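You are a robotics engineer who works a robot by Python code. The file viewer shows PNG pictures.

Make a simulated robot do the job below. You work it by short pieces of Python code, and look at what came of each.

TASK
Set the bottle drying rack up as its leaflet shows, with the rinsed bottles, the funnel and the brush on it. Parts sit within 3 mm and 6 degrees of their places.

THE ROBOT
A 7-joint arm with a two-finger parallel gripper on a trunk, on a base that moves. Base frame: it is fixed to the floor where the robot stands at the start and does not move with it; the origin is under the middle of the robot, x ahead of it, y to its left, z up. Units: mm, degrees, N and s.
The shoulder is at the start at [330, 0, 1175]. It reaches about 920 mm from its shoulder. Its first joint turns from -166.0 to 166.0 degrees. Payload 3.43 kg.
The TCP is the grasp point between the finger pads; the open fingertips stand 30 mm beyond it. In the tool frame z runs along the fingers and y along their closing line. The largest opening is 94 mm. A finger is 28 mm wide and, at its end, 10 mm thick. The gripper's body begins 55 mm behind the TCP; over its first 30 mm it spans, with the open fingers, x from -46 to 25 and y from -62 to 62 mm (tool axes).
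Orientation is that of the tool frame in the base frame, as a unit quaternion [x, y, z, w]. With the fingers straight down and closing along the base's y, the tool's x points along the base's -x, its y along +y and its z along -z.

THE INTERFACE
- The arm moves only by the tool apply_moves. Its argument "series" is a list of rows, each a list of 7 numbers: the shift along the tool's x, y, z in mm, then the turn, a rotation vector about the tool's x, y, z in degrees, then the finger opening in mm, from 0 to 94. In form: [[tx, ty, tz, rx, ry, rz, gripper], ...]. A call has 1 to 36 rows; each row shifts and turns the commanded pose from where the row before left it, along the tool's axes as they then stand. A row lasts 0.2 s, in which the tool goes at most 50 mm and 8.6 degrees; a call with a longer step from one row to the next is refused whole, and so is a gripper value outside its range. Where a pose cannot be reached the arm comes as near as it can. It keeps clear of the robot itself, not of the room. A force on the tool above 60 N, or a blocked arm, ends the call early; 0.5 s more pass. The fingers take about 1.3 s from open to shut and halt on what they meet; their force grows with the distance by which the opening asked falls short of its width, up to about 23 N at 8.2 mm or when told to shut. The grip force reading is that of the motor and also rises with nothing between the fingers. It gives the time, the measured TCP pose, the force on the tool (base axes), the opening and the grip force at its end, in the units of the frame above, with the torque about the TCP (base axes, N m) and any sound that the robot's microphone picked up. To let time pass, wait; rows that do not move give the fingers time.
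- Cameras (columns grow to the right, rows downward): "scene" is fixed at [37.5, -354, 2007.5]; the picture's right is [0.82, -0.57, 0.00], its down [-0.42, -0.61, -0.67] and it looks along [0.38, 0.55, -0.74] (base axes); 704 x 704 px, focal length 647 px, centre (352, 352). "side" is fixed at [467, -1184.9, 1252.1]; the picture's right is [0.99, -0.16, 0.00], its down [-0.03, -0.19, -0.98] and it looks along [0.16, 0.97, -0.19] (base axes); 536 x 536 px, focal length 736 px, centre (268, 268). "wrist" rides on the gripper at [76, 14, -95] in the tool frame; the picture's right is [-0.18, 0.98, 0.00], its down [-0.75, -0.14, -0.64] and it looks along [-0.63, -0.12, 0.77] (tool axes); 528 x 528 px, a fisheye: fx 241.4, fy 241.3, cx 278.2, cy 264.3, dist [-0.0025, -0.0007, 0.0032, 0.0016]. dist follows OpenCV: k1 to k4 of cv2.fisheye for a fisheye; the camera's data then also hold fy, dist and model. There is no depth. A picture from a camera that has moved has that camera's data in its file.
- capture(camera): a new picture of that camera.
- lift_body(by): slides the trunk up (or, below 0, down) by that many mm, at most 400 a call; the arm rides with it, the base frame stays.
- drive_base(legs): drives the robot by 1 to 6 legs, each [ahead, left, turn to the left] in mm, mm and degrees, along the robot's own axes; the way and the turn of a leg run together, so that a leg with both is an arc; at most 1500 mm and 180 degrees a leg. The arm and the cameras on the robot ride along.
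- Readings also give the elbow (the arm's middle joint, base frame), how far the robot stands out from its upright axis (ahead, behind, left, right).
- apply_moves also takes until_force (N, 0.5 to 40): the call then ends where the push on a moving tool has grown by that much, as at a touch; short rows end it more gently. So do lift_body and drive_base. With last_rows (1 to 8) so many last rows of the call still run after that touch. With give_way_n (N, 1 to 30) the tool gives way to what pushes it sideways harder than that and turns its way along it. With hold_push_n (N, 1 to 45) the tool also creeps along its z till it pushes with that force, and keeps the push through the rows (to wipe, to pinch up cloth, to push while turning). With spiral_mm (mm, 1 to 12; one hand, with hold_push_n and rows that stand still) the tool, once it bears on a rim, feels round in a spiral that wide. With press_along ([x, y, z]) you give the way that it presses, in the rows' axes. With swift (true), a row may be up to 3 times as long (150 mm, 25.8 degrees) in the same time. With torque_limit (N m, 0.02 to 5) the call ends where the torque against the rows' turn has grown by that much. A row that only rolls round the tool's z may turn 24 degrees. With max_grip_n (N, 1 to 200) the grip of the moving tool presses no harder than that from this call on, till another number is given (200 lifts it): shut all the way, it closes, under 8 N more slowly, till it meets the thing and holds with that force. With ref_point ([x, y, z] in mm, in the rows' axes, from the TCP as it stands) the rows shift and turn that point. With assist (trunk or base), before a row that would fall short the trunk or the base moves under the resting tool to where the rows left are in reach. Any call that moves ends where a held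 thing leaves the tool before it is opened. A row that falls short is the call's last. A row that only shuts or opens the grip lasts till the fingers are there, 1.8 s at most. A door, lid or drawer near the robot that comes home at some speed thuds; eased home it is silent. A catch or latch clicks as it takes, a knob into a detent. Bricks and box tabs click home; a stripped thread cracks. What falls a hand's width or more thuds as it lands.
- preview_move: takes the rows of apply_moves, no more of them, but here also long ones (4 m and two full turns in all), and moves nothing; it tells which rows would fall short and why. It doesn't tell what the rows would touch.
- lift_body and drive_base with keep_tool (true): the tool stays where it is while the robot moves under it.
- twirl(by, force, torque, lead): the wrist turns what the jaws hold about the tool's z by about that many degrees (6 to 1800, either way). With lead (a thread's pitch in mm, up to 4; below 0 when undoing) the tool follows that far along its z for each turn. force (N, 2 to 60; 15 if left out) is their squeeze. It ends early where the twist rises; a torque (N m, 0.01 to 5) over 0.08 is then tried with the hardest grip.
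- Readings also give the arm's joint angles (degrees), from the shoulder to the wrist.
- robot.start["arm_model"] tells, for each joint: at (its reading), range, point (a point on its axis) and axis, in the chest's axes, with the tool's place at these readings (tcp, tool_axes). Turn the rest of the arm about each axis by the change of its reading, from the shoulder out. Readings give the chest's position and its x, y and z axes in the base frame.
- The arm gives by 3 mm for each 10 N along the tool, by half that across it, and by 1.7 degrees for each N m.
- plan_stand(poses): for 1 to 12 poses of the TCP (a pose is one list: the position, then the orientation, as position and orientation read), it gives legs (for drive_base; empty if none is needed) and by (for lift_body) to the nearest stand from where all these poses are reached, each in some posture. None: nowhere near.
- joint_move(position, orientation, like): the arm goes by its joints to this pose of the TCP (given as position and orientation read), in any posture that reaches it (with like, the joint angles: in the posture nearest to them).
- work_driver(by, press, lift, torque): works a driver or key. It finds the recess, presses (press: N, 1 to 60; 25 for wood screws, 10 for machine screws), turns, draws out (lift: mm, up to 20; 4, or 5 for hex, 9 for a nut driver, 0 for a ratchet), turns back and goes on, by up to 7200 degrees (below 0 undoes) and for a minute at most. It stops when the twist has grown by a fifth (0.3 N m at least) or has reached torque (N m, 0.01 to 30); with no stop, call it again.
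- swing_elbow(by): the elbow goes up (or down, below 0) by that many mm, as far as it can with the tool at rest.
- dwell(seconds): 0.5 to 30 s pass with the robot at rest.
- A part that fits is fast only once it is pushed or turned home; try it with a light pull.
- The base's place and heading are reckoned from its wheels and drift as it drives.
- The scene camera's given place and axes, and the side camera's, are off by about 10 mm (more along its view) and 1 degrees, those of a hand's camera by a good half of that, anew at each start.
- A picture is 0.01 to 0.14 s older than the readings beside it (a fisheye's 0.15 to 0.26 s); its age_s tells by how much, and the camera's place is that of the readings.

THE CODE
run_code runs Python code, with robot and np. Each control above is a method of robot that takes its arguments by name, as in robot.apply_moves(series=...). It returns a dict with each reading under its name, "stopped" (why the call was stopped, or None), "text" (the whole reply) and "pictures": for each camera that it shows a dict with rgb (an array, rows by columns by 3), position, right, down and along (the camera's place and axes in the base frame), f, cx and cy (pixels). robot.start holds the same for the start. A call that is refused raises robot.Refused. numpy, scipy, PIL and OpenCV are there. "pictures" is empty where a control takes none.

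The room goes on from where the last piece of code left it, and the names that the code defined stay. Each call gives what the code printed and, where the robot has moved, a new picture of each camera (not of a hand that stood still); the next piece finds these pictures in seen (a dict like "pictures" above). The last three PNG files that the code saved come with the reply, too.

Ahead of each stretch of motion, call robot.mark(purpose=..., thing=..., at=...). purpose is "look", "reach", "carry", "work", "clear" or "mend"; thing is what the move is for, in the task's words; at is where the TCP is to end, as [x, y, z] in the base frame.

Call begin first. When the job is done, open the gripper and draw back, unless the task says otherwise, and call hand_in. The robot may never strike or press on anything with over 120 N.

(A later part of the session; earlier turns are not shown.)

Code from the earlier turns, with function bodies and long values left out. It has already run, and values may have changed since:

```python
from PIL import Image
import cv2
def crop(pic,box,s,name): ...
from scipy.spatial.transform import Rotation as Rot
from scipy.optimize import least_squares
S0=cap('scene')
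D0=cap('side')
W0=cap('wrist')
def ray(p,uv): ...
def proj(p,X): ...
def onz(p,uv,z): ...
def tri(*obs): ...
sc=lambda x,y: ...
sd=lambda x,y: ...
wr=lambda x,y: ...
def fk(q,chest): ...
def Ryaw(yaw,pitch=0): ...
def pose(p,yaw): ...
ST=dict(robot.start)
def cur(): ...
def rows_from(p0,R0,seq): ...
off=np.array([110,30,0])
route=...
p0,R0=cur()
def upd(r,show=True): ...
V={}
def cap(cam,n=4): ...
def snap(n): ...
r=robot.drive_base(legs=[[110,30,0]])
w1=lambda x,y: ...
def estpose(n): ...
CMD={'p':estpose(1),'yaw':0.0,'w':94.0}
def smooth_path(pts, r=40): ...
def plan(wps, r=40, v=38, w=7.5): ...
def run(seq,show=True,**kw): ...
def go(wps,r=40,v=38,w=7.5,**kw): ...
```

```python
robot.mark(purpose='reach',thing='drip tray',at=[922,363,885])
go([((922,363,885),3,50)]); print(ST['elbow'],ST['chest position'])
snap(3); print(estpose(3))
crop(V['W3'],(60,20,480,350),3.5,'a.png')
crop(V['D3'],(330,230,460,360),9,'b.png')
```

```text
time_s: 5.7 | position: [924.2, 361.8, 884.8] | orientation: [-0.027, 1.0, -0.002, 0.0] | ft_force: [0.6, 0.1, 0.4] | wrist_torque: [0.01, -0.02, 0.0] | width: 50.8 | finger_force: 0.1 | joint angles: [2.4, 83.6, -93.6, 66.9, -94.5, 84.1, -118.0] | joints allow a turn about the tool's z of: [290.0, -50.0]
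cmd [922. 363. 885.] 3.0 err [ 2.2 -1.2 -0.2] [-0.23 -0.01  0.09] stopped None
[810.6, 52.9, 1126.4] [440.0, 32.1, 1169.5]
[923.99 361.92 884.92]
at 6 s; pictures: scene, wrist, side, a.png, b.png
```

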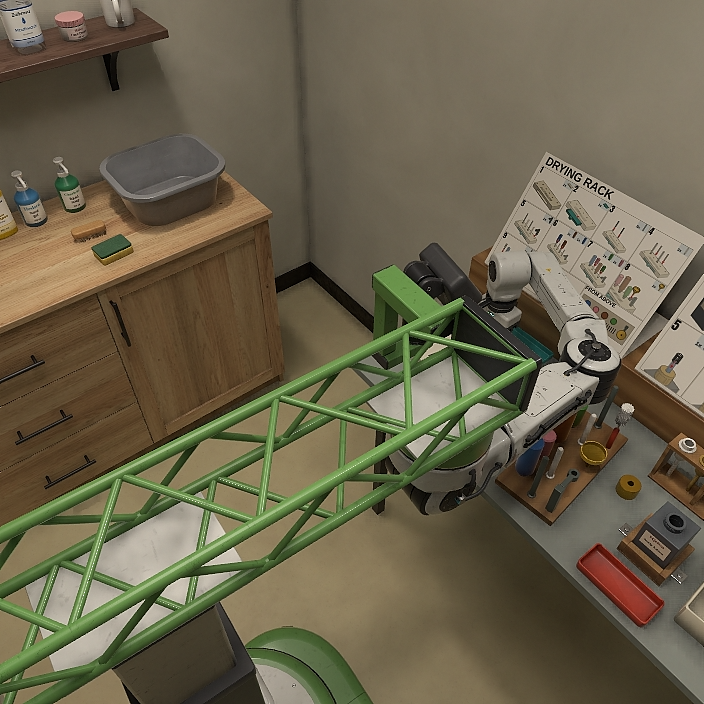

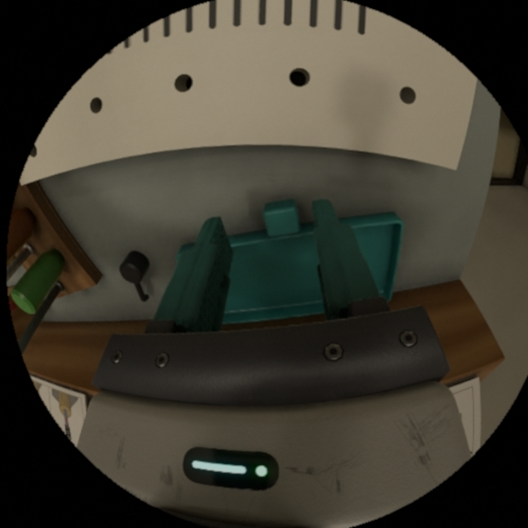

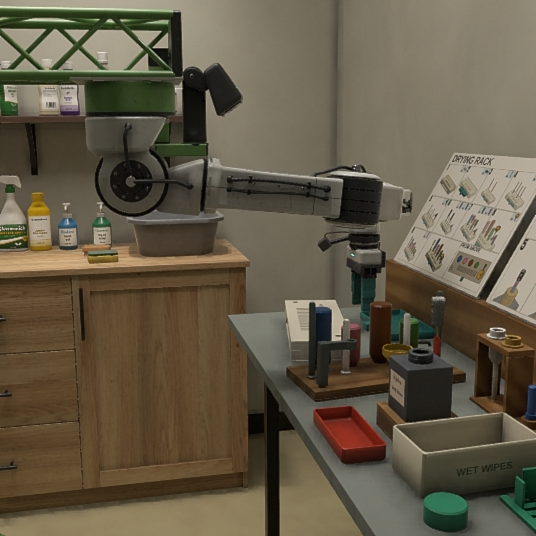

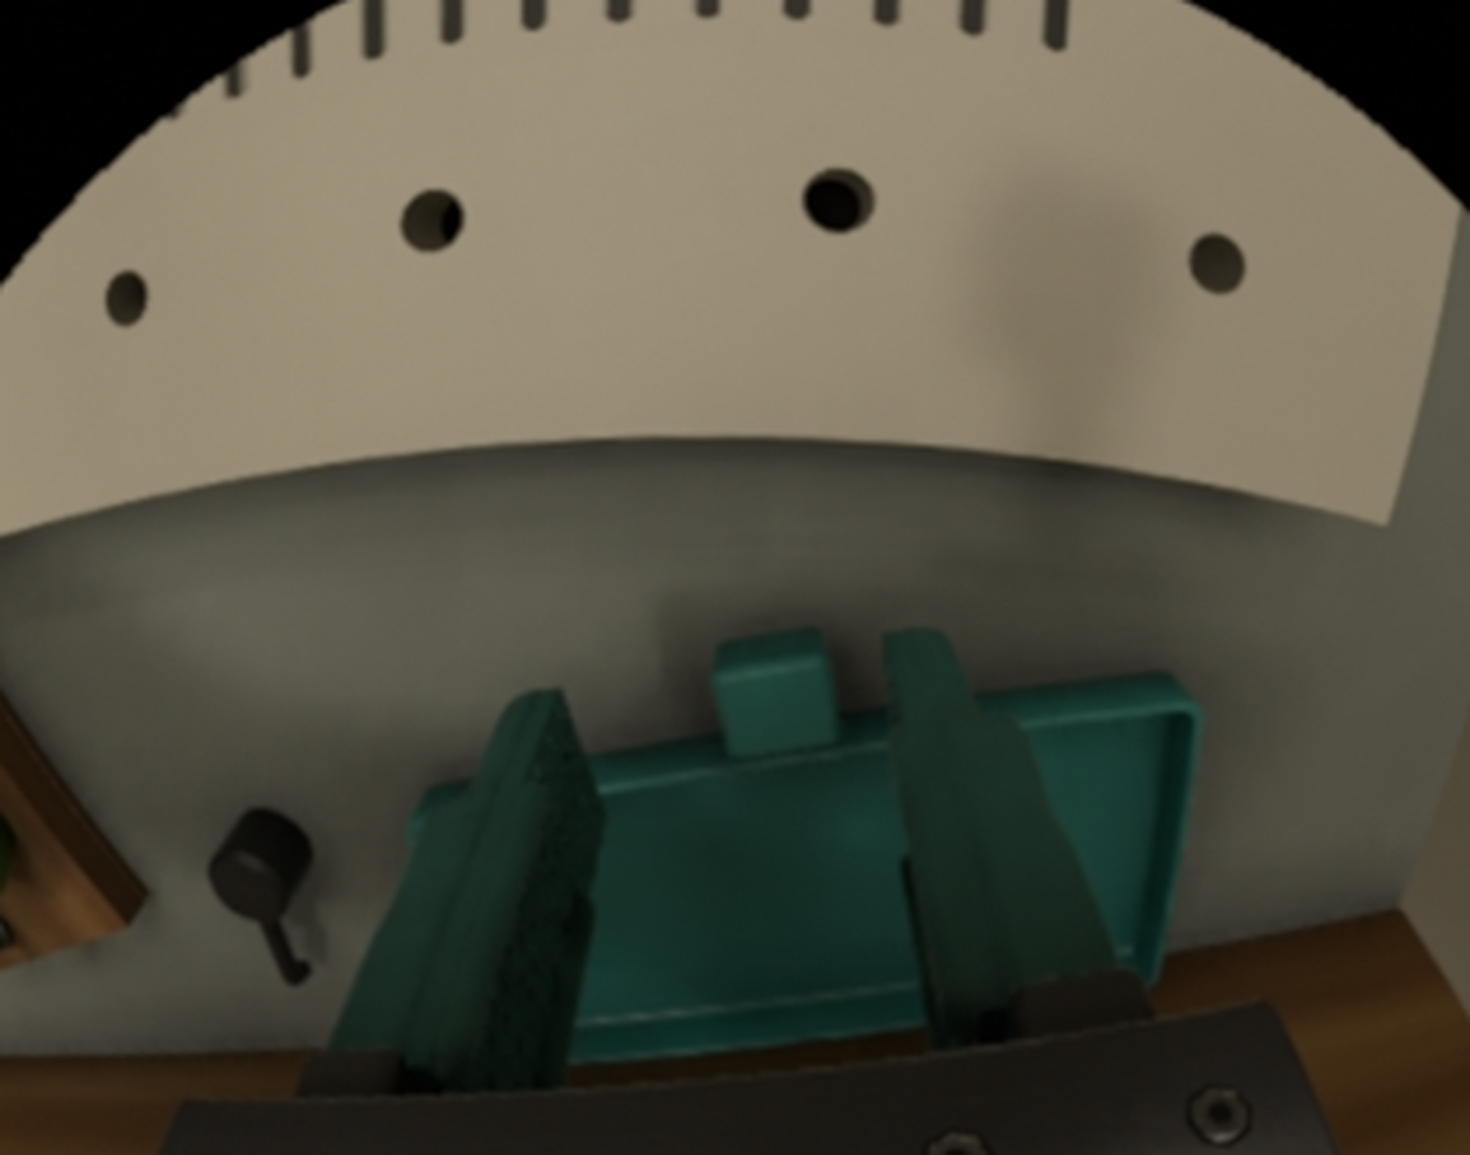

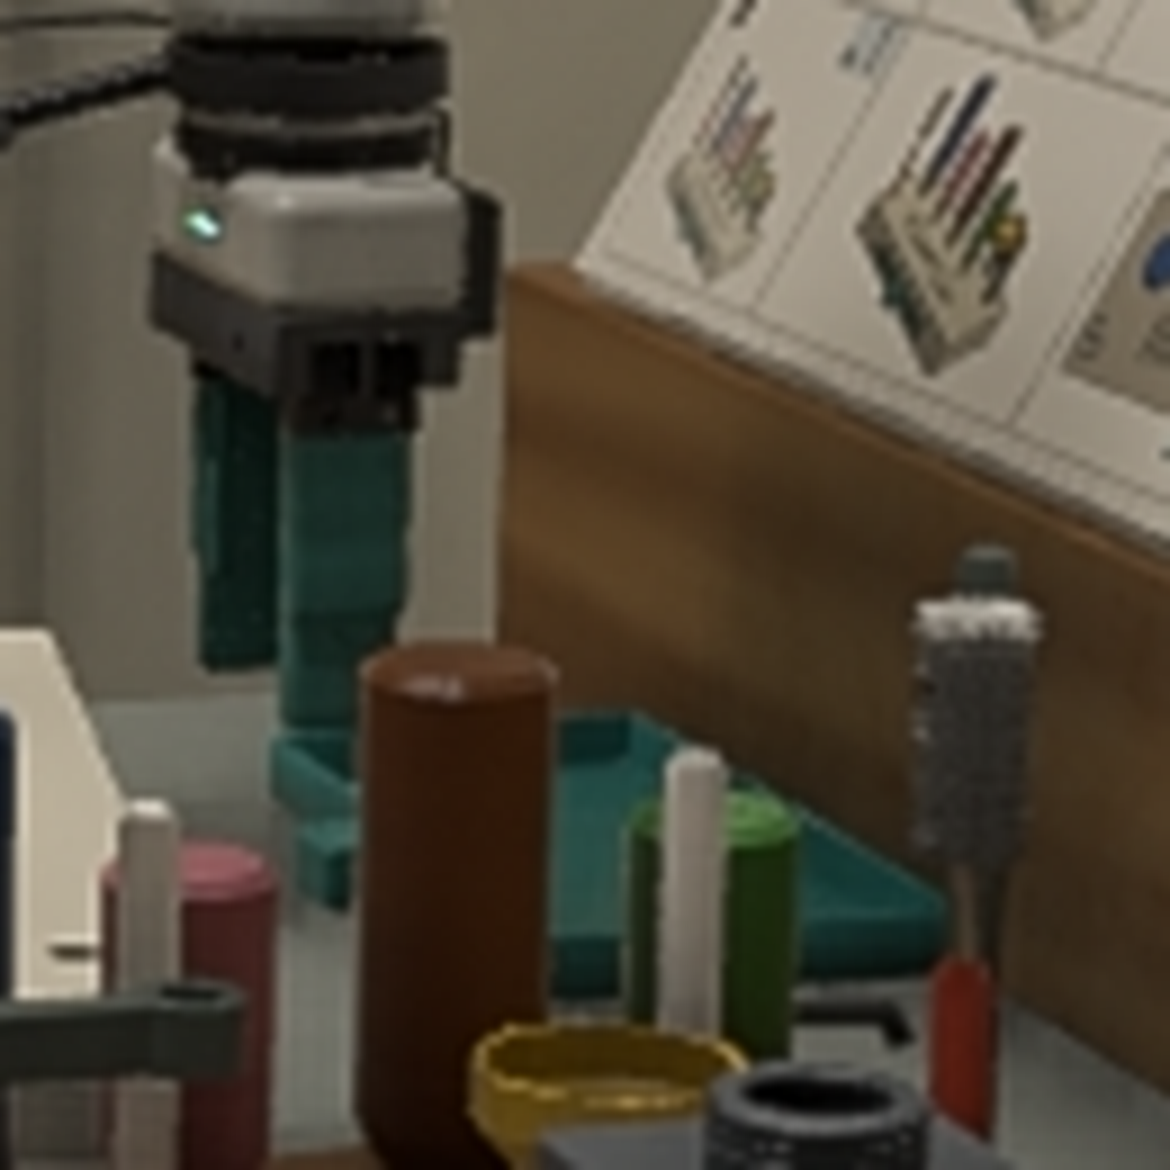

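```python
OB=[]  # (view,name,uv,sigma)
def add(view,box,s,d,sig=0.4):
    for k,q in d.items(): OB.append((view,k,np.array([box[0]+q[0]/s,box[1]+q[1]/s]),q[2] if len(q)>2 else sig))
add('W0',(110,150),4.5,dict(t_fr=(454,432),t_br=(505,641),t_h2=(1019,571),t_h3=(883,574),t_h4=(744,578),t_ha=(571,602),t_s1a=(654,474),t_s1b=(659,530),g_fr=(487,373,.8),slotR=(632,397,.8),b_nr=(84,467,.7),b_fl=(578,775,.8),FL=(348,334),FR=(1084,210),FLf=(414,485),g_tc=(1389,72,.7)))
add('W1',(110,130),4.5,dict(t_fr=(280,298),t_fl=(1242,273),t_h2=(930,465),t_h3=(769,467),t_h4=(608,472),t_ha=(420,508),t_s1a=(496,337),t_s1b=(509,410),t_s16a=(1027,325),t_s16b=(1018,398),g_fr=(320,256,.8),slotR=(479,255,.8),slotL=(1043,241,.8),b_fl=(458,746,.8),b_nl=(131,262,.8),tabR=(870,647,.8),tabL=(926,640,.8)))
add('W2',(60,100),3.5,dict(t_fr=(159,290),t_fl=(1295,241),t_bl=(1201,562),t_br=(274,584),t_h1=(1102,471),t_h3=(721,475),t_ha=(329,525),t_hb=(1227,310),t_s1a=(383,321),t_s1b=(406,410),t_s16a=(1040,294),t_s16b=(1028,389),g_fr=(243,235,.8),g_fl=(1222,197,.8),slotR=(369,228,.8),slotL=(1057,198,.8),b_nl=(40,274,.8),tabR=(847,672,.8),tabL=(906,664,.8)))
add('W3',(60,20),3.5,dict(t_bl=(1388,526),t_h1=(1217,263),t_h2=(839,200),t_h3=(433,220),t_h4=(126,298),t_s16b=(1056,50),b_fl=(129,924,.8),g_bfl=(149,892,.8),tabR=(729,756,.8),tabL=(837,742,.8),FL=(561,689),FR=(884,635),FLf=(606,818)))
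add('S0',(400,300),4,dict(t_bl=(187,91),t_h1=(172,160),t_h2=(224,225),t_h3=(279,293),t_h4=(337,365),b_nr=(604,888),g_bnr=(602,904),b_fr=(912,553),L1top=(581,630,.7),L1bot=(526,779),S1top=(643,595,.7),S1bot=(601,701),S2top=(776,461,.7),L2top=(862,348,.7),brushtop=(911,431,.7),ring=(696,692),funnel=(775,606,.7)))
add('S0',(420,305),9,dict(tabR=(704,426,.8),tabL=(640,377,.8)))
add('D0',(260,270),5,dict(t_bl=(378,150),t_fl=(124,150),t_fr=(157,356),g_fr=(157,458),t_h1=(305,174),t_ha=(393,328),t_hb=(177,161),b_nr=(275,613),g_bnr=(276,657),b_fr=(1029,517),b_nl=(132,487),L1top=(262,163,.7),L1bot=(257,535),S1top=(432,247,.7),S1bot=(429,511),S2top=(736,217,.7),L2top=(898,106,.7),brushtop=(893,140,.7),ring=(457,351),funnel=(688,390,.7)))
add('D0',(185,185),16,dict(FO1=(262,655,.7),FO2=(495,655,.7)))
add('D3',(330,230),9,dict(FO1=(283,728,.7),FR=(203,668,.7)))
# nominal hand camera in the tool frame
def camR(p): return Rot.from_matrix(np.array([p['right'],p['down'],p['along']]).T)
Rtc=Rot.concatenate([Rot.from_quat(V['W%d'%i]['quat']).inv()*camR(V['W%d'%i]) for i in range(4)]).mean()
ptc=np.array([76,14.2,-95.])
print([Rot.from_quat(V['W%d'%i]['quat']).inv().apply(V['W%d'%i]['position']-V['W%d'%i]['tcp']) for i in range(4)])
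def toolpose(n):
    p=V['W'+n]; R=Rot.concatenate([Rot.from_quat(p['quat']),camR(p)*Rtc.inv()]).mean()
    return (p['tcp']+p['position']-R.apply(ptc))/2,R
def mk(p,pos,R):
    q=dict(p);M=R.as_matrix();q.update(position=pos,right=M[:,0],down=M[:,1],along=M[:,2]);return q
FING={'FL':(1,-1,0),'FR':(1,1,0),'FLf':(-1,-1,0),'FO1':(1,-1,1),'FO2':(-1,-1,1)}
PAR={}
def tp(n,P=None):
    P=PAR if P is None else P; n=str(n)
    if ('_tp',n) not in V: V[('_tp',n)]=toolpose(n)
    p,R=V[('_tp',n)]; d=P.get('v'+n,np.zeros(6))
    return p+d[:3],Rot.from_rotvec(d[3:],degrees=True)*R
def C(view,P=None):
    P=PAR if P is None else P; p=V[view]; d=P[view[0]]
    if view[0]=='W':
        t,R=tp(view[1:],P); return mk(p,t+R.apply(ptc+d[:3]),R*Rot.from_rotvec(d[3:],degrees=True)*Rtc)
    return mk(p,p['position']+d[:3],Rot.from_rotvec(d[3:],degrees=True)*camR(p))
def PT(k,P=None):
    P=PAR if P is None else P
    return np.r_[P['p'+k],P['z'+k[0]]] if k[1]=='_' else P['p'+k]
def BA(verbose=True):
    P0={'W':np.zeros(6),'S':np.zeros(6),'D':np.zeros(6),'F':np.zeros(4),'zt':np.array([838.]),'zg':np.array([797.]),'zb':np.array([815.])}
    sig={'W':np.r_[[4]*3,[.5]*3],'S':np.r_[[12]*3,[1]*3],'D':np.r_[[12]*3,[1]*3],'F':np.array([.7,1,.7,1.5])}
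    for v,k,uv,s in OB:
        if v[0]=='W' or k in FING:
            P0['v'+v[1:]]=np.zeros(6); sig['v'+v[1:]]=np.r_[[.55]*3,[.1]*3] if v[1:]!='0' else np.array([3,3,.6,.1,.1,.3])
        if k not in FING and 'p'+k not in P0:
            if k[1]=='_': P0['p'+k]=onz(V[v],uv,P0['z'+k[0]][0])[:2]
            else: P0['p'+k]=tri(*[(V[a],c) for a,b,c,_ in OB if b==k])[0]
    for k in P0:
        if k in PAR: P0[k]=PAR[k]
    keys=list(P0); idx=np.cumsum([0]+[len(P0[k]) for k in keys]); views={o[0] for o in OB}
    un=lambda x:{k:x[idx[i]:idx[i+1]] for i,k in enumerate(keys)}
    def res(x,raw=False):
        P=un(x); cs={v:C(v,P) for v in views}; out=[]
        for v,k,uv,s in OB:
            if k in FING:
                a,b,c=FING[k];F=P['F'];t,R=tp(v[1:],P); X=t+R.apply([a*(14+F[0]),b*(V[v]['width']/2+F[1]+c*(9+F[3])),30+F[2]])
            else: X=PT(k,P)
            out.append((proj(cs[v],X)-uv)/(1 if raw else s*(2 if k in FING and v[0]=='W' else 1)))
        if raw: return out
        return np.concatenate(out+[P[k]/sig[k] for k in sig])
    so=least_squares(res,np.concatenate([P0[k] for k in keys]),loss='soft_l1',f_scale=2,max_nfev=25,ftol=1e-5)
    PAR.update(un(so.x)); sd_=un(np.sqrt(np.diag(np.linalg.pinv(so.jac.T@so.jac))))
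    rr=res(so.x,True); print('rms px',np.sqrt(np.mean(np.square(rr))))
    for o,e in zip(OB,rr):
        if np.abs(e).max()>1.2: print('  big',o[0],o[1],e)
    if verbose:
        for k in keys: print(k,PAR[k],'+-',sd_[k])
BA()
```

```text
[array([ 75.31,  14.9 , -95.95]), array([ 77.07,  14.95, -94.6 ]), array([ 77.39,  15.25, -95.78]), array([ 76.42,  14.56, -95.25])]
rms px 0.32892927640335556
  big W1 g_fr [ 2.53 -1.11]
  big W2 g_fr [-1.85  1.33]
  big W2 b_nl [ 0.92 -1.21]
W [-2.19  4.43  4.34  0.21 -0.78 -0.29] +- [0.66 0.46 1.11 0.16 0.14 0.16]
S [  6.33   7.89 -10.9    0.61  -0.04   0.29] +- [6.38 7.78 8.02 0.29 0.31 0.24]
D [-6.09 -3.46 -2.44  0.33  0.24  0.06] +- [5.31 5.99 3.5  0.12 0.15 0.2 ]
F [-0.33  1.45 -0.16  0.01] +- [0.27 0.33 0.7  1.44]
zt [841.42] +- [1.16]
zg [798.44] +- [1.42]
zb [814.33] +- [1.36]
v0 [-1.33  0.96  0.32 -0.02 -0.04  0.12] +- [1.08 1.18 0.56 0.09 0.09 0.18]
pt_fr [724.64 169.48] +- [0.95 1.  ]
pt_br [844.89 149.63] +- [1.22 1.2 ]
pt_h2 [840.9  388.58] +- [0.8  0.55]
pt_h3 [831.8  328.65] +- [0.78 0.54]
pt_h4 [822.76 268.47] +- [0.83 0.72]
pt_ha [824.35 189.33] +- [0.99 0.91]
pt_s1a [759.08 243.54] +- [0.86 0.75]
pt_s1b [788.89 238.78] +- [0.89 0.77]
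pg_fr [725.64 174.31] +- [1.13 1.48]
pslotR [734.48 239.65 821.82] +- [1.46 1.73 3.47]
pb_nr [723.03 -45.04] +- [1.61 1.83]
pb_fl [989.6  137.78] +- [1.8  1.87]
pg_tc [641.78 559.72] +- [2.03 2.13]
v1 [-0.29 -0.03  0.32 -0.02  0.01  0.03] +- [0.52 0.48 0.51 0.09 0.09 0.08]
pt_fl [774.82 509.15] +- [0.97 0.98]
pt_s16a [786.65 427.59] +- [0.87 0.69]
pt_s16b [816.58 423.26] +- [0.82 0.62]
pslotL [765.95 440.26 818.27] +- [ 3.89  3.14 10.82]
pb_nl [700.69  92.04] +- [1.25 1.86]
ptabR [953.44 355.28 816.93] +- [2.2  0.83 2.9 ]
ptabL [952.43 379.96 817.41] +- [2.48 0.82 3.29]
v2 [ 1.33 -0.17 -0.72 -0.01 -0.03 -0.02] +- [0.55 0.41 0.45 0.09 0.1  0.08]
pt_bl [895.55 491.38] +- [1.03 0.92]
pt_h1 [849.87 448.56] +- [0.87 0.7 ]
pt_hb [796.26 487.29] +- [0.97 0.95]
pg_fl [774.58 506.25] +- [1.39 1.54]
v3 [-0.6   0.15  0.06  0.04  0.03 -0.03] +- [0.61 0.49 0.49 0.1  0.1  0.09]
pg_bfl [989.54 137.5 ] +- [2.02 2.65]
pg_bnr [723.84 -46.39] +- [1.69 1.91]
pb_fr [1011.69    2.9 ] +- [2.15 1.91]
pL1top [733.02  21.52 952.71] +- [1.81 2.43 1.79]
pL1bot [731.8   20.   818.76] +- [1.53 1.86 1.57]
pS1top [796.77  31.25 917.3 ] +- [1.87 2.3  1.83]
pS1bot [796.97  30.81 820.05] +- [1.57 1.77 1.56]
pS2top [915.51  50.71 917.81] +- [2.09 2.29 1.88]
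pL2top [980.54  62.57 953.69] +- [2.26 2.38 1.89]
pbrushtop [958.11  11.97 953.41] +- [2.28 2.37 1.87]
pring [793.11 -15.34 892.81] +- [1.68 1.93 1.49]
pfunnel [882.95   5.04 867.99] +- [2.09 2.27 1.92]
at 6 s; pictures: none, as the robot has not moved
```

```python
from PIL import ImageDraw
def ortho(view,O,ex,ey,xr,yr,s=5,gain=1.6,grid=10,lines=True):
    p=C(view); xs=xr[0]+(np.arange(int((xr[1]-xr[0])*s))+.5)/s; ys=yr[1]-(np.arange(int((yr[1]-yr[0])*s))+.5)/s
    X=np.array(O,float)+xs[None,:,None]*np.array(ex,float)+ys[:,None,None]*np.array(ey,float)
    uv=(proj(p,X)-.5).astype(np.float32)
    im=cv2.remap(p['rgb'],uv[...,0],uv[...,1],cv2.INTER_CUBIC)
    im=Image.fromarray(np.clip(im*float(gain),0,255).astype(np.uint8)); d=ImageDraw.Draw(im,'RGBA')
    for x in np.arange(np.ceil(xr[0]/grid)*grid,xr[1],grid):
        u=(x-xr[0])*s; d.line([u,0,u,im.height if lines else 8],fill=(255,255,0,60)); d.text((u+1,0),'%d'%x,fill=(255,255,0))
    for y in np.arange(np.ceil(yr[0]/grid)*grid,yr[1],grid):
        u=(yr[1]-y)*s; d.line([0,u,im.width if lines else 8,u],fill=(255,255,0,60)); d.text((0,u),'%d'%y,fill=(255,255,0))
    return im
def vst(ims,name):
    o=Image.new('RGB',(max(i.width for i in ims),sum(i.height for i in ims)));y=0
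    for i in ims: o.paste(i,(0,y));y+=i.height
    o.save(name)
def hst(ims,name):
    o=Image.new('RGB',(sum(i.width for i in ims),max(i.height for i in ims)));y=0
    for i in ims: o.paste(i,(y,0));y+=i.width
    o.save(name)
def ax(a): a=np.radians(a); return np.array([np.cos(a),np.sin(a),0]),np.array([np.sin(a),-np.cos(a),0])  # ahead, right
Z=np.array([0,0,1.])
for a,b in (('t_fr','t_fl'),('t_br','t_bl'),('t_h4','t_h1'),('t_s1a','t_s16a')):
    d=PT(b)-PT(a); print(np.degrees(np.arctan2(-d[0],d[1])),np.linalg.norm(d))
RF=(PT('t_fr')+PT('t_fl'))/2; RF[2]=0; ru,rv=ax(-8.45)
print(RF)
tu,tv=ax(3)
T0=(PT('tabR')+PT('tabL'))/2
vst([ortho(v,[T0[0],T0[1],819],tv,tu,(-115,115),(-35,115),5,2.2) for v in('W3','W1')],'a.png')
vst([ortho(v,RF,rv,Z,(-180,180),(785,850),4,2) for v in('W0','W1','W2')],'b.png')
vst([ortho(v,[T0[0],T0[1],819],tv,tu,(-115,115),(-35,115),4,1.8) for v in('W2','S0','D0')],'c.png')
```

```text
-8.403286498842771 343.34817665943683
-8.431397017780936 345.48876267434855
-8.560375083113415 182.11838500806195
-8.51821094733267 186.10551556175585
[749.73 339.31   0.  ]
at 6 s; pictures: a.png, b.png, c.png
```

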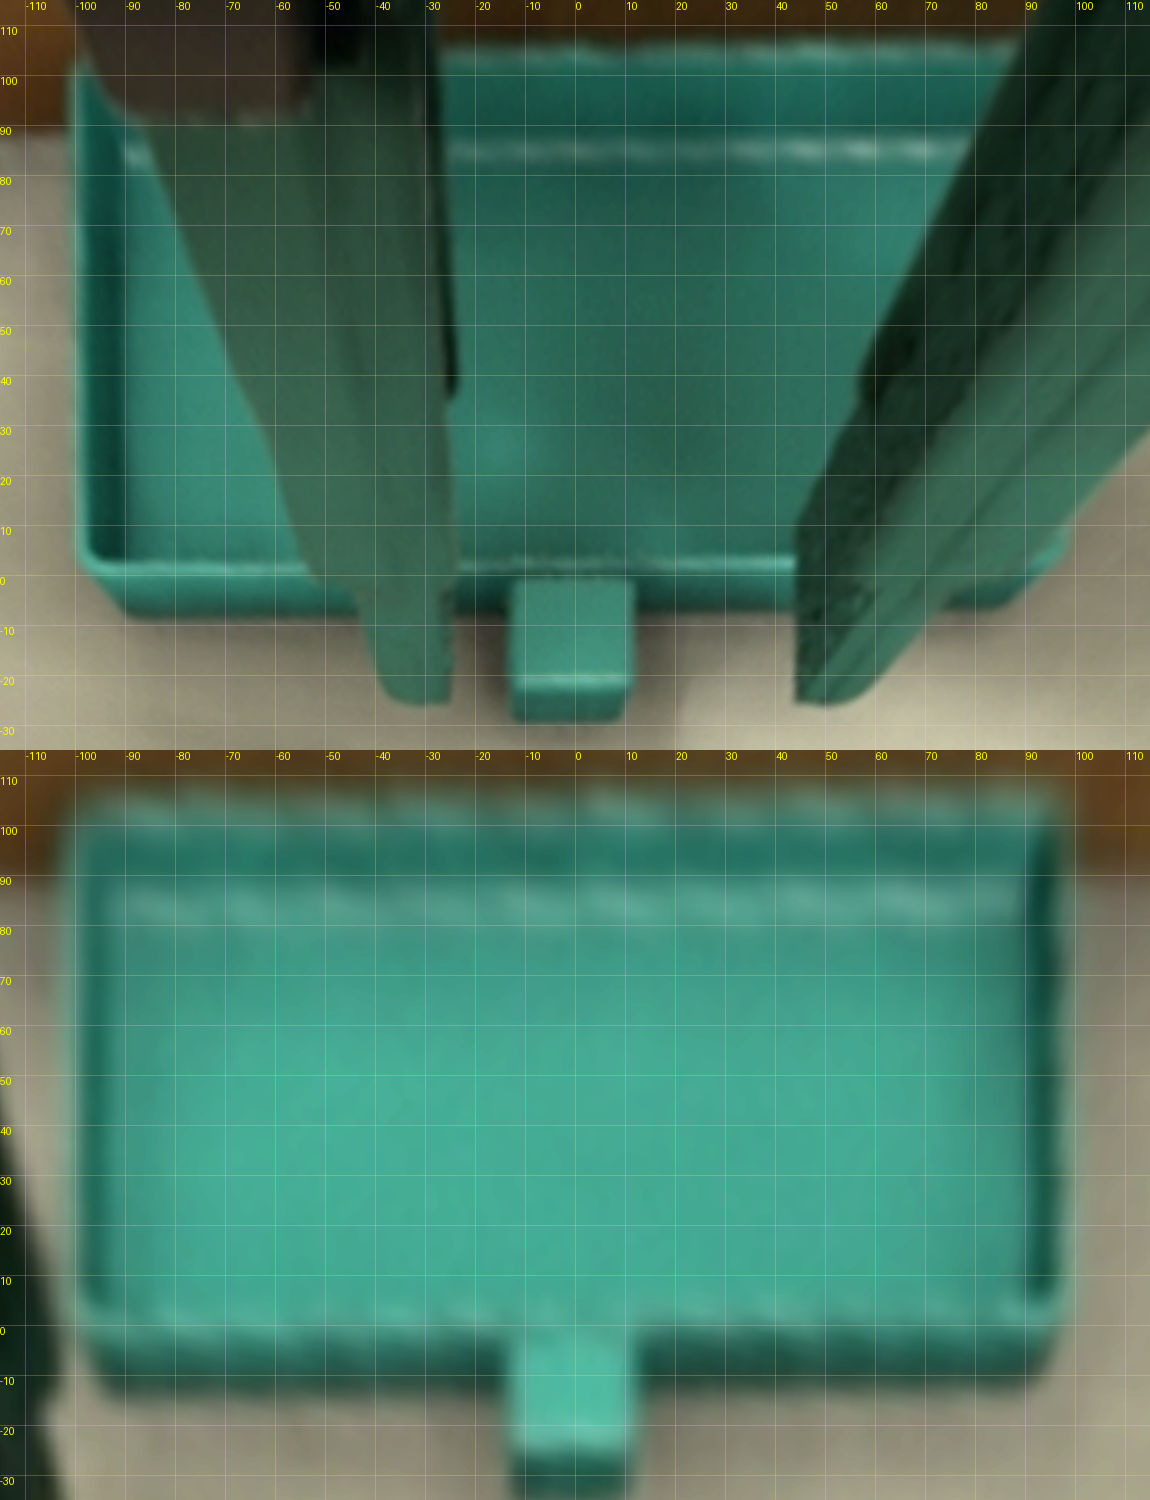

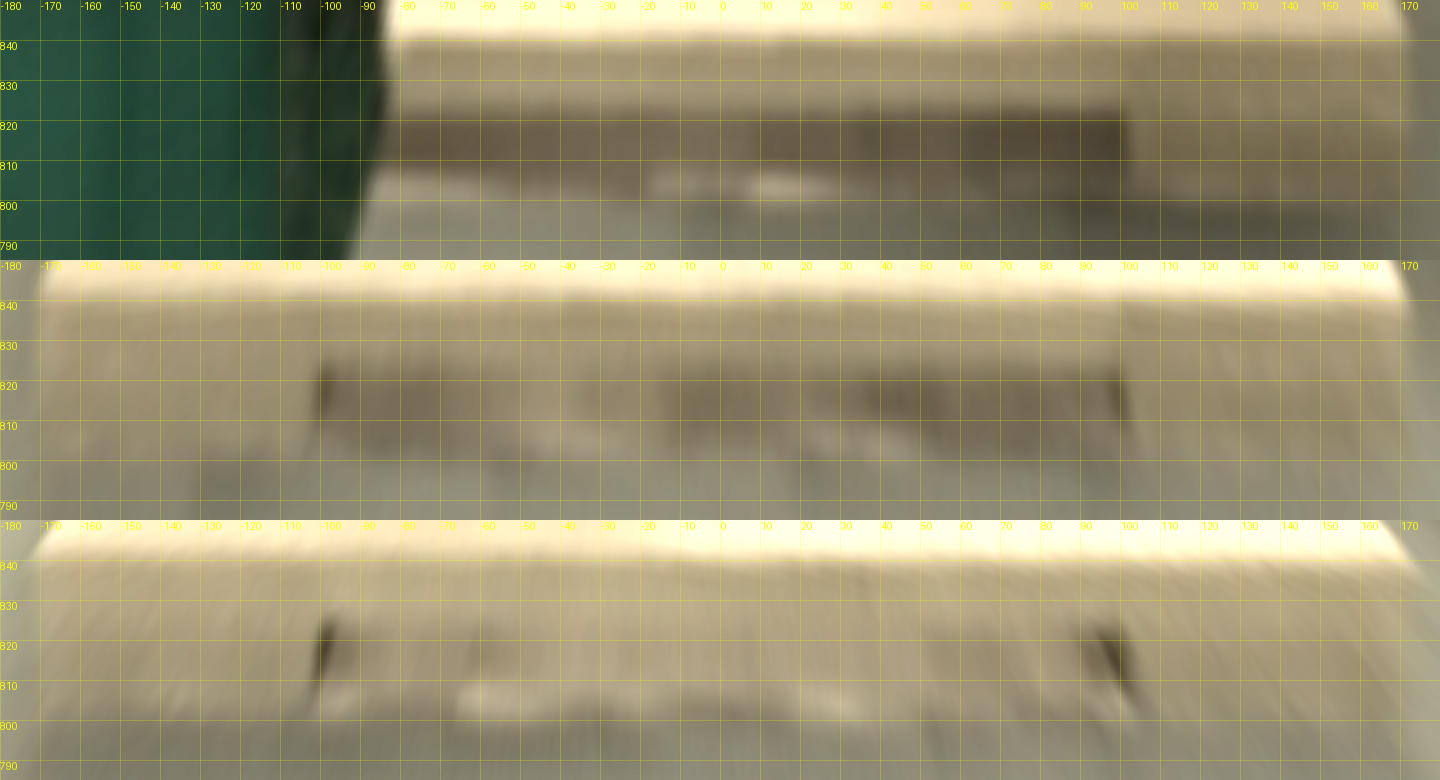

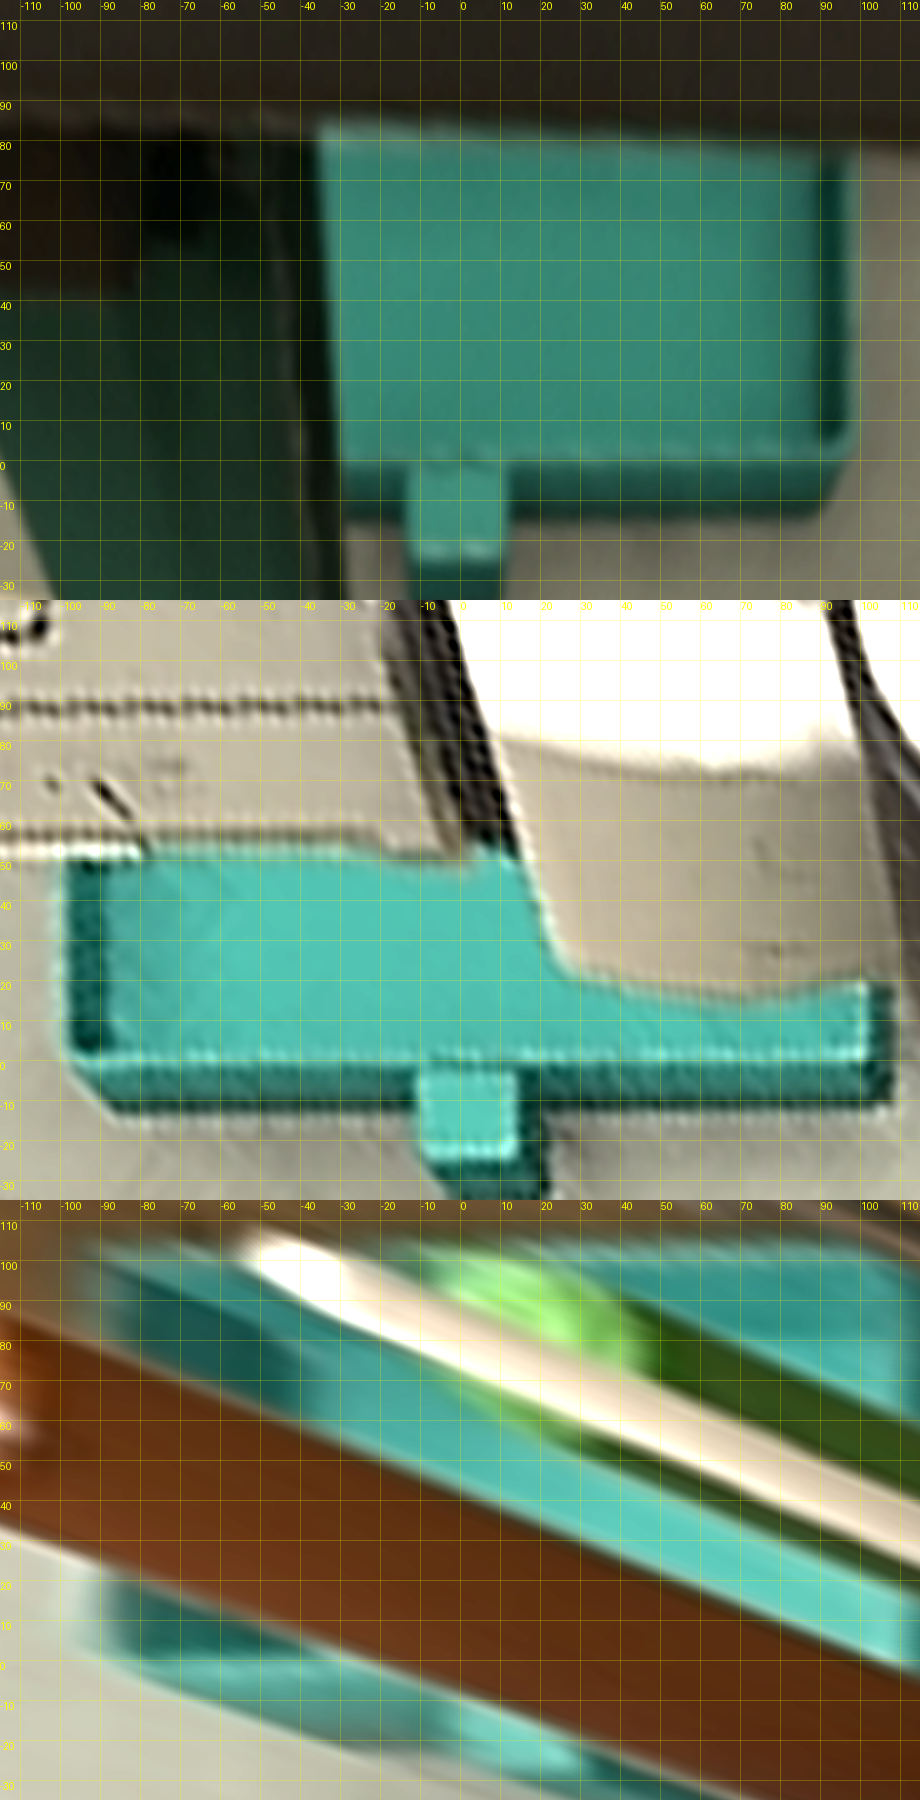

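```python
CMD['p']=CMD['p']+np.array([1.3,-1.0,0])
tu,tv=ax(3.3)
G=np.array([953.2,368.3,832.8])-16.5*tu
robot.mark(purpose='reach',thing='drip tray',at=list(G))
go([(G+[0,0,25],3.3,44),(G,3.3,44)],r=15,v=22)
def grip(w,**kw): return run([(CMD['p'],CMD['yaw'],w)],**kw)
snap(4); print(estpose(4))
crop(V['W4'],(150,130,420,350),5,'a.png')
ortho('W4',[T0[0],T0[1],817],tv,tu,(-115,115),(-45,75),5,2.2).save('b.png')
```

```text
time_s: 7.3 | position: [936.5, 368.7, 832.9] | orientation: [-0.031, 1.0, 0.0, -0.002] | ft_force: [0.5, 0.0, 0.0] | wrist_torque: [-0.01, -0.02, 0.0] | width: 42.8 | finger_force: 0.0 | joint angles: [-0.3, 79.5, -95.6, 59.7, -96.3, 80.1, -122.4] | joints allow a turn about the tool's z of: [300.0, -50.0]
cmd [936.73 367.35 832.8 ] 3.3 err [-0.23  1.35  0.1 ] [-0.01  0.23  0.25] stopped None
[936.13 369.31 832.75]
at 7 s; pictures: scene, wrist, side, a.png, b.png
```

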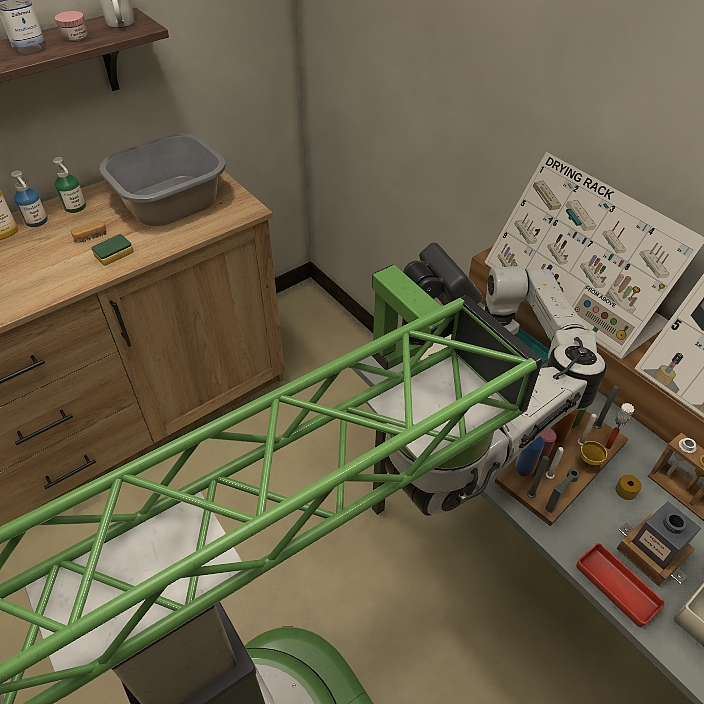

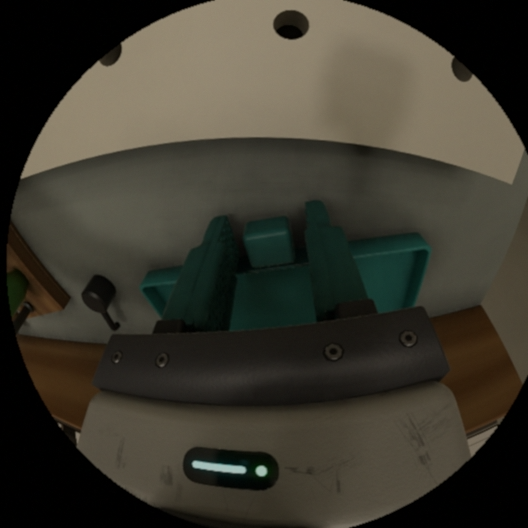

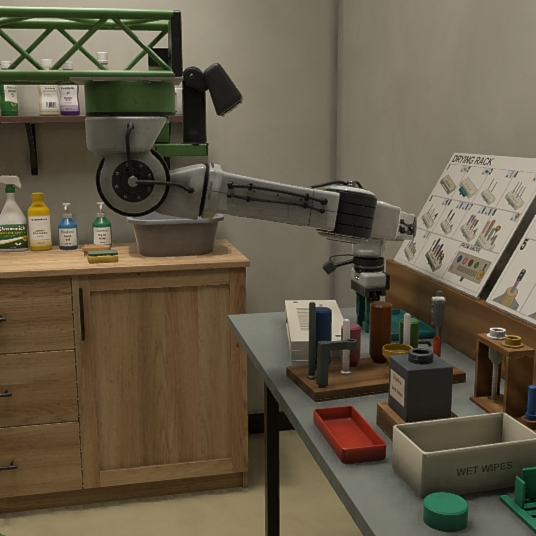

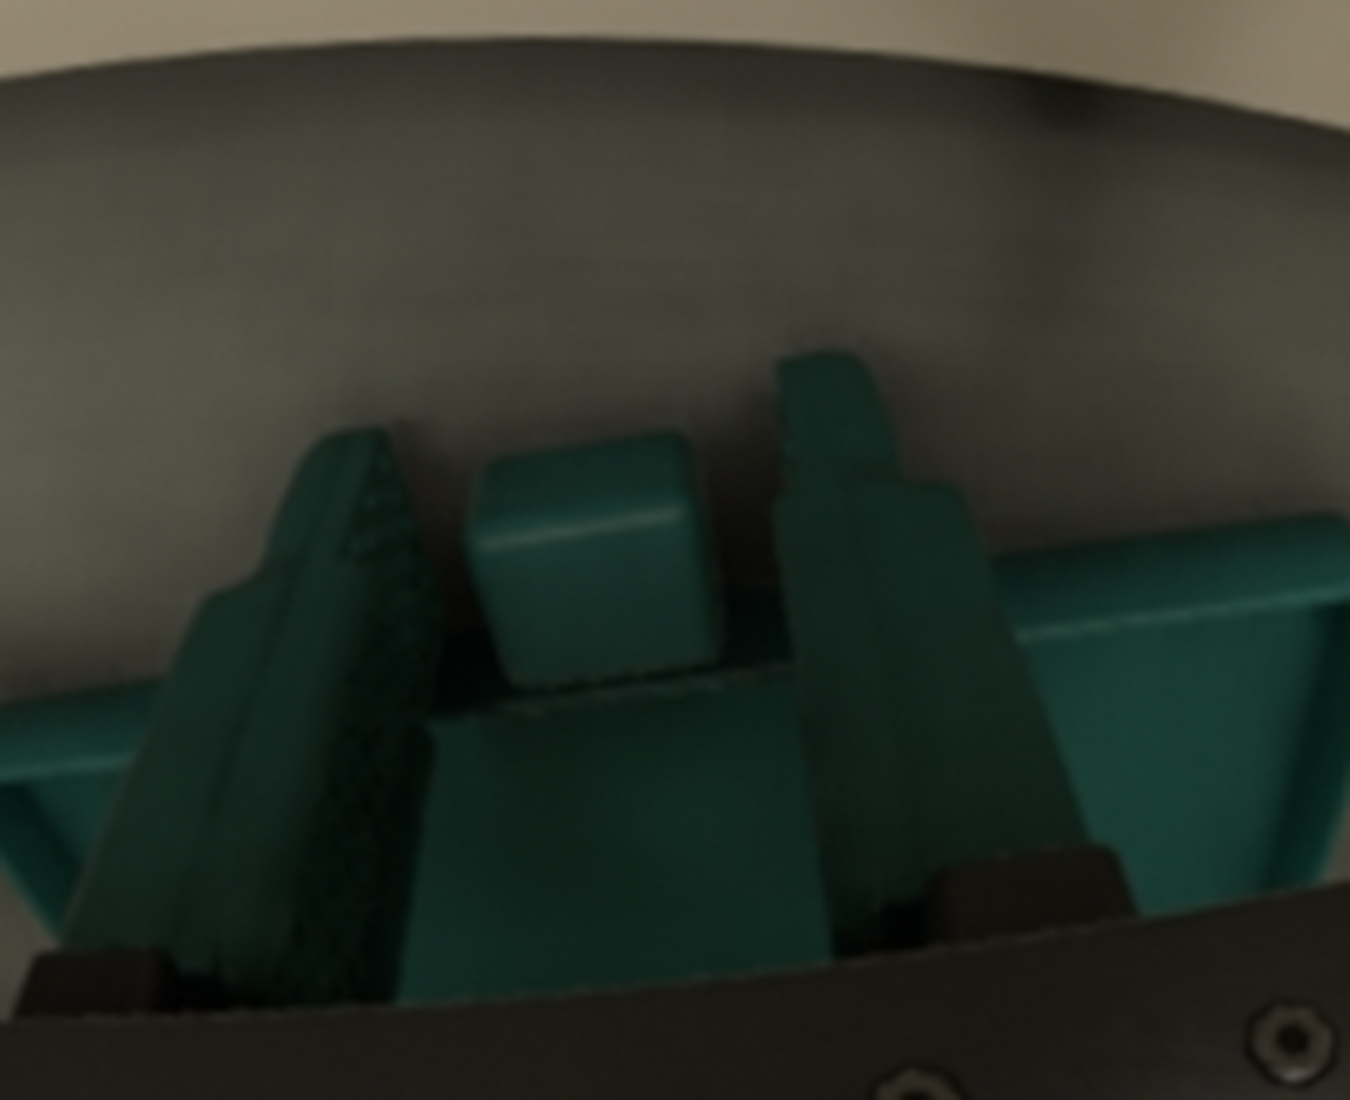

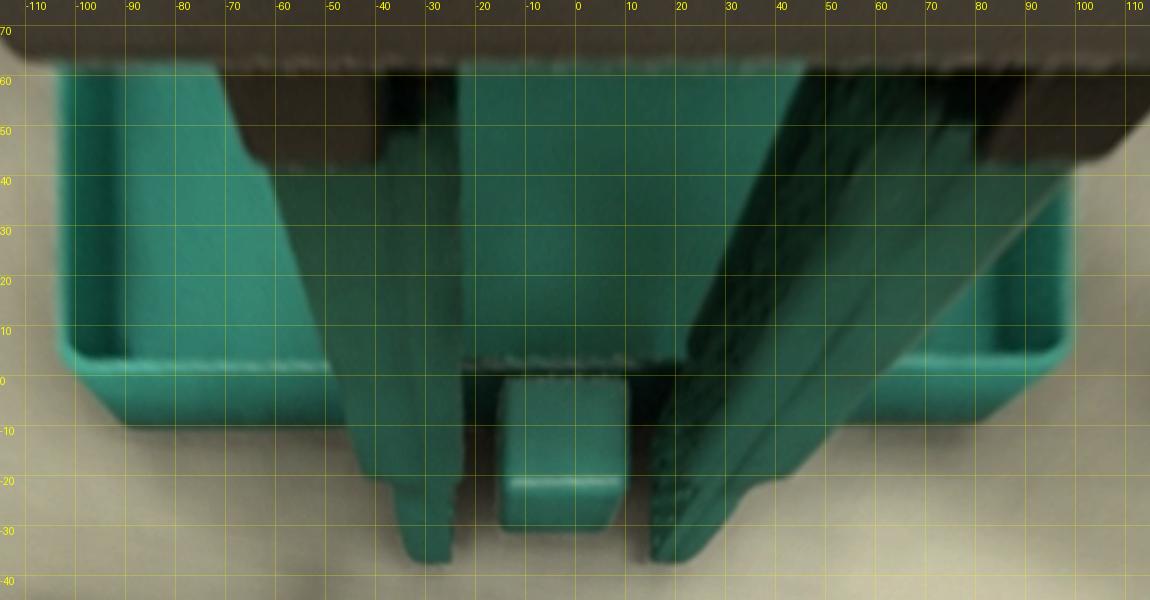

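```python
CMDH={'2':(np.array([766.3,349,965.]),0),'3':(np.array([923.3,362,885.]),3),'4':(G.copy(),3.3)}
_snap=snap
def snap(n,free=True):
    _snap(n)
    if free: CMDH[str(n)]=(CMD['p'].copy(),CMD['yaw'])
    print('snap',n,'reading-cmd',estpose(n)-CMD['p'])
grip(0); snap(5)
robot.mark(purpose='carry',thing='drip tray',at=list(RF-17*ru+[0,0,837]))
go([(G+[-4,0,40],3.3,0),(G+[-22,-1,72],2,0)],r=25,v=28)
snap(6)
def cr(v,box,s,g=1.8):
    im=Image.fromarray(np.clip(V[v]['rgb']*float(g),0,255).astype(np.uint8)).crop(box); return im.resize((int(im.width*s),int(im.height*s)),Image.LANCZOS)
vst([cr('W5',(130,180,450,340),4),cr('W6',(130,180,450,340),4)],'a.png')
cr('D6',(330,250,460,360),9,1.2).save('b.png')
```

```text
time_s: 8.5 | position: [936.1, 367.3, 833.7] | orientation: [-0.031, 1.0, 0.0, -0.002] | ft_force: [0.1, 0.2, 1.2] | mean force: [0.13, 0.09, 0.92] | wrist_torque: [0.04, 0.02, 0.0] | width: 25.3 | finger_force: 23.1 | joint angles: [-0.1, 79.6, -95.6, 59.9, -96.3, 80.1, -122.3] | joints allow a turn about the tool's z of: [300.0, -50.0]
cmd [936.73 367.35 832.8 ] 3.3 err [-0.63 -0.05  0.9 ] [-0.01  0.23  0.25] stopped None
snap 5 reading-cmd [-1.05  0.31  0.45]
time_s: 9.9 | position: [913.7, 366.2, 905.1] | orientation: [-0.019, 1.0, 0.0, -0.002] | ft_force: [-0.1, 0.0, -1.2] | wrist_torque: [0.02, 0.08, -0.03] | width: 25.3 | finger_force: 22.9 | joint angles: [2.5, 85.5, -93.2, 69.1, -92.9, 85.5, -115.3] | joints allow a turn about the tool's z of: [290.0, -50.0]
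cmd [914.73 366.35 904.8 ] 2.0 err [-1.03 -0.15  0.3 ] [-0.    0.23  0.18] stopped None
snap 6 reading-cmd [-1.22  0.44  0.4 ]
at 10 s; pictures: scene, wrist, side, a.png, b.png
```

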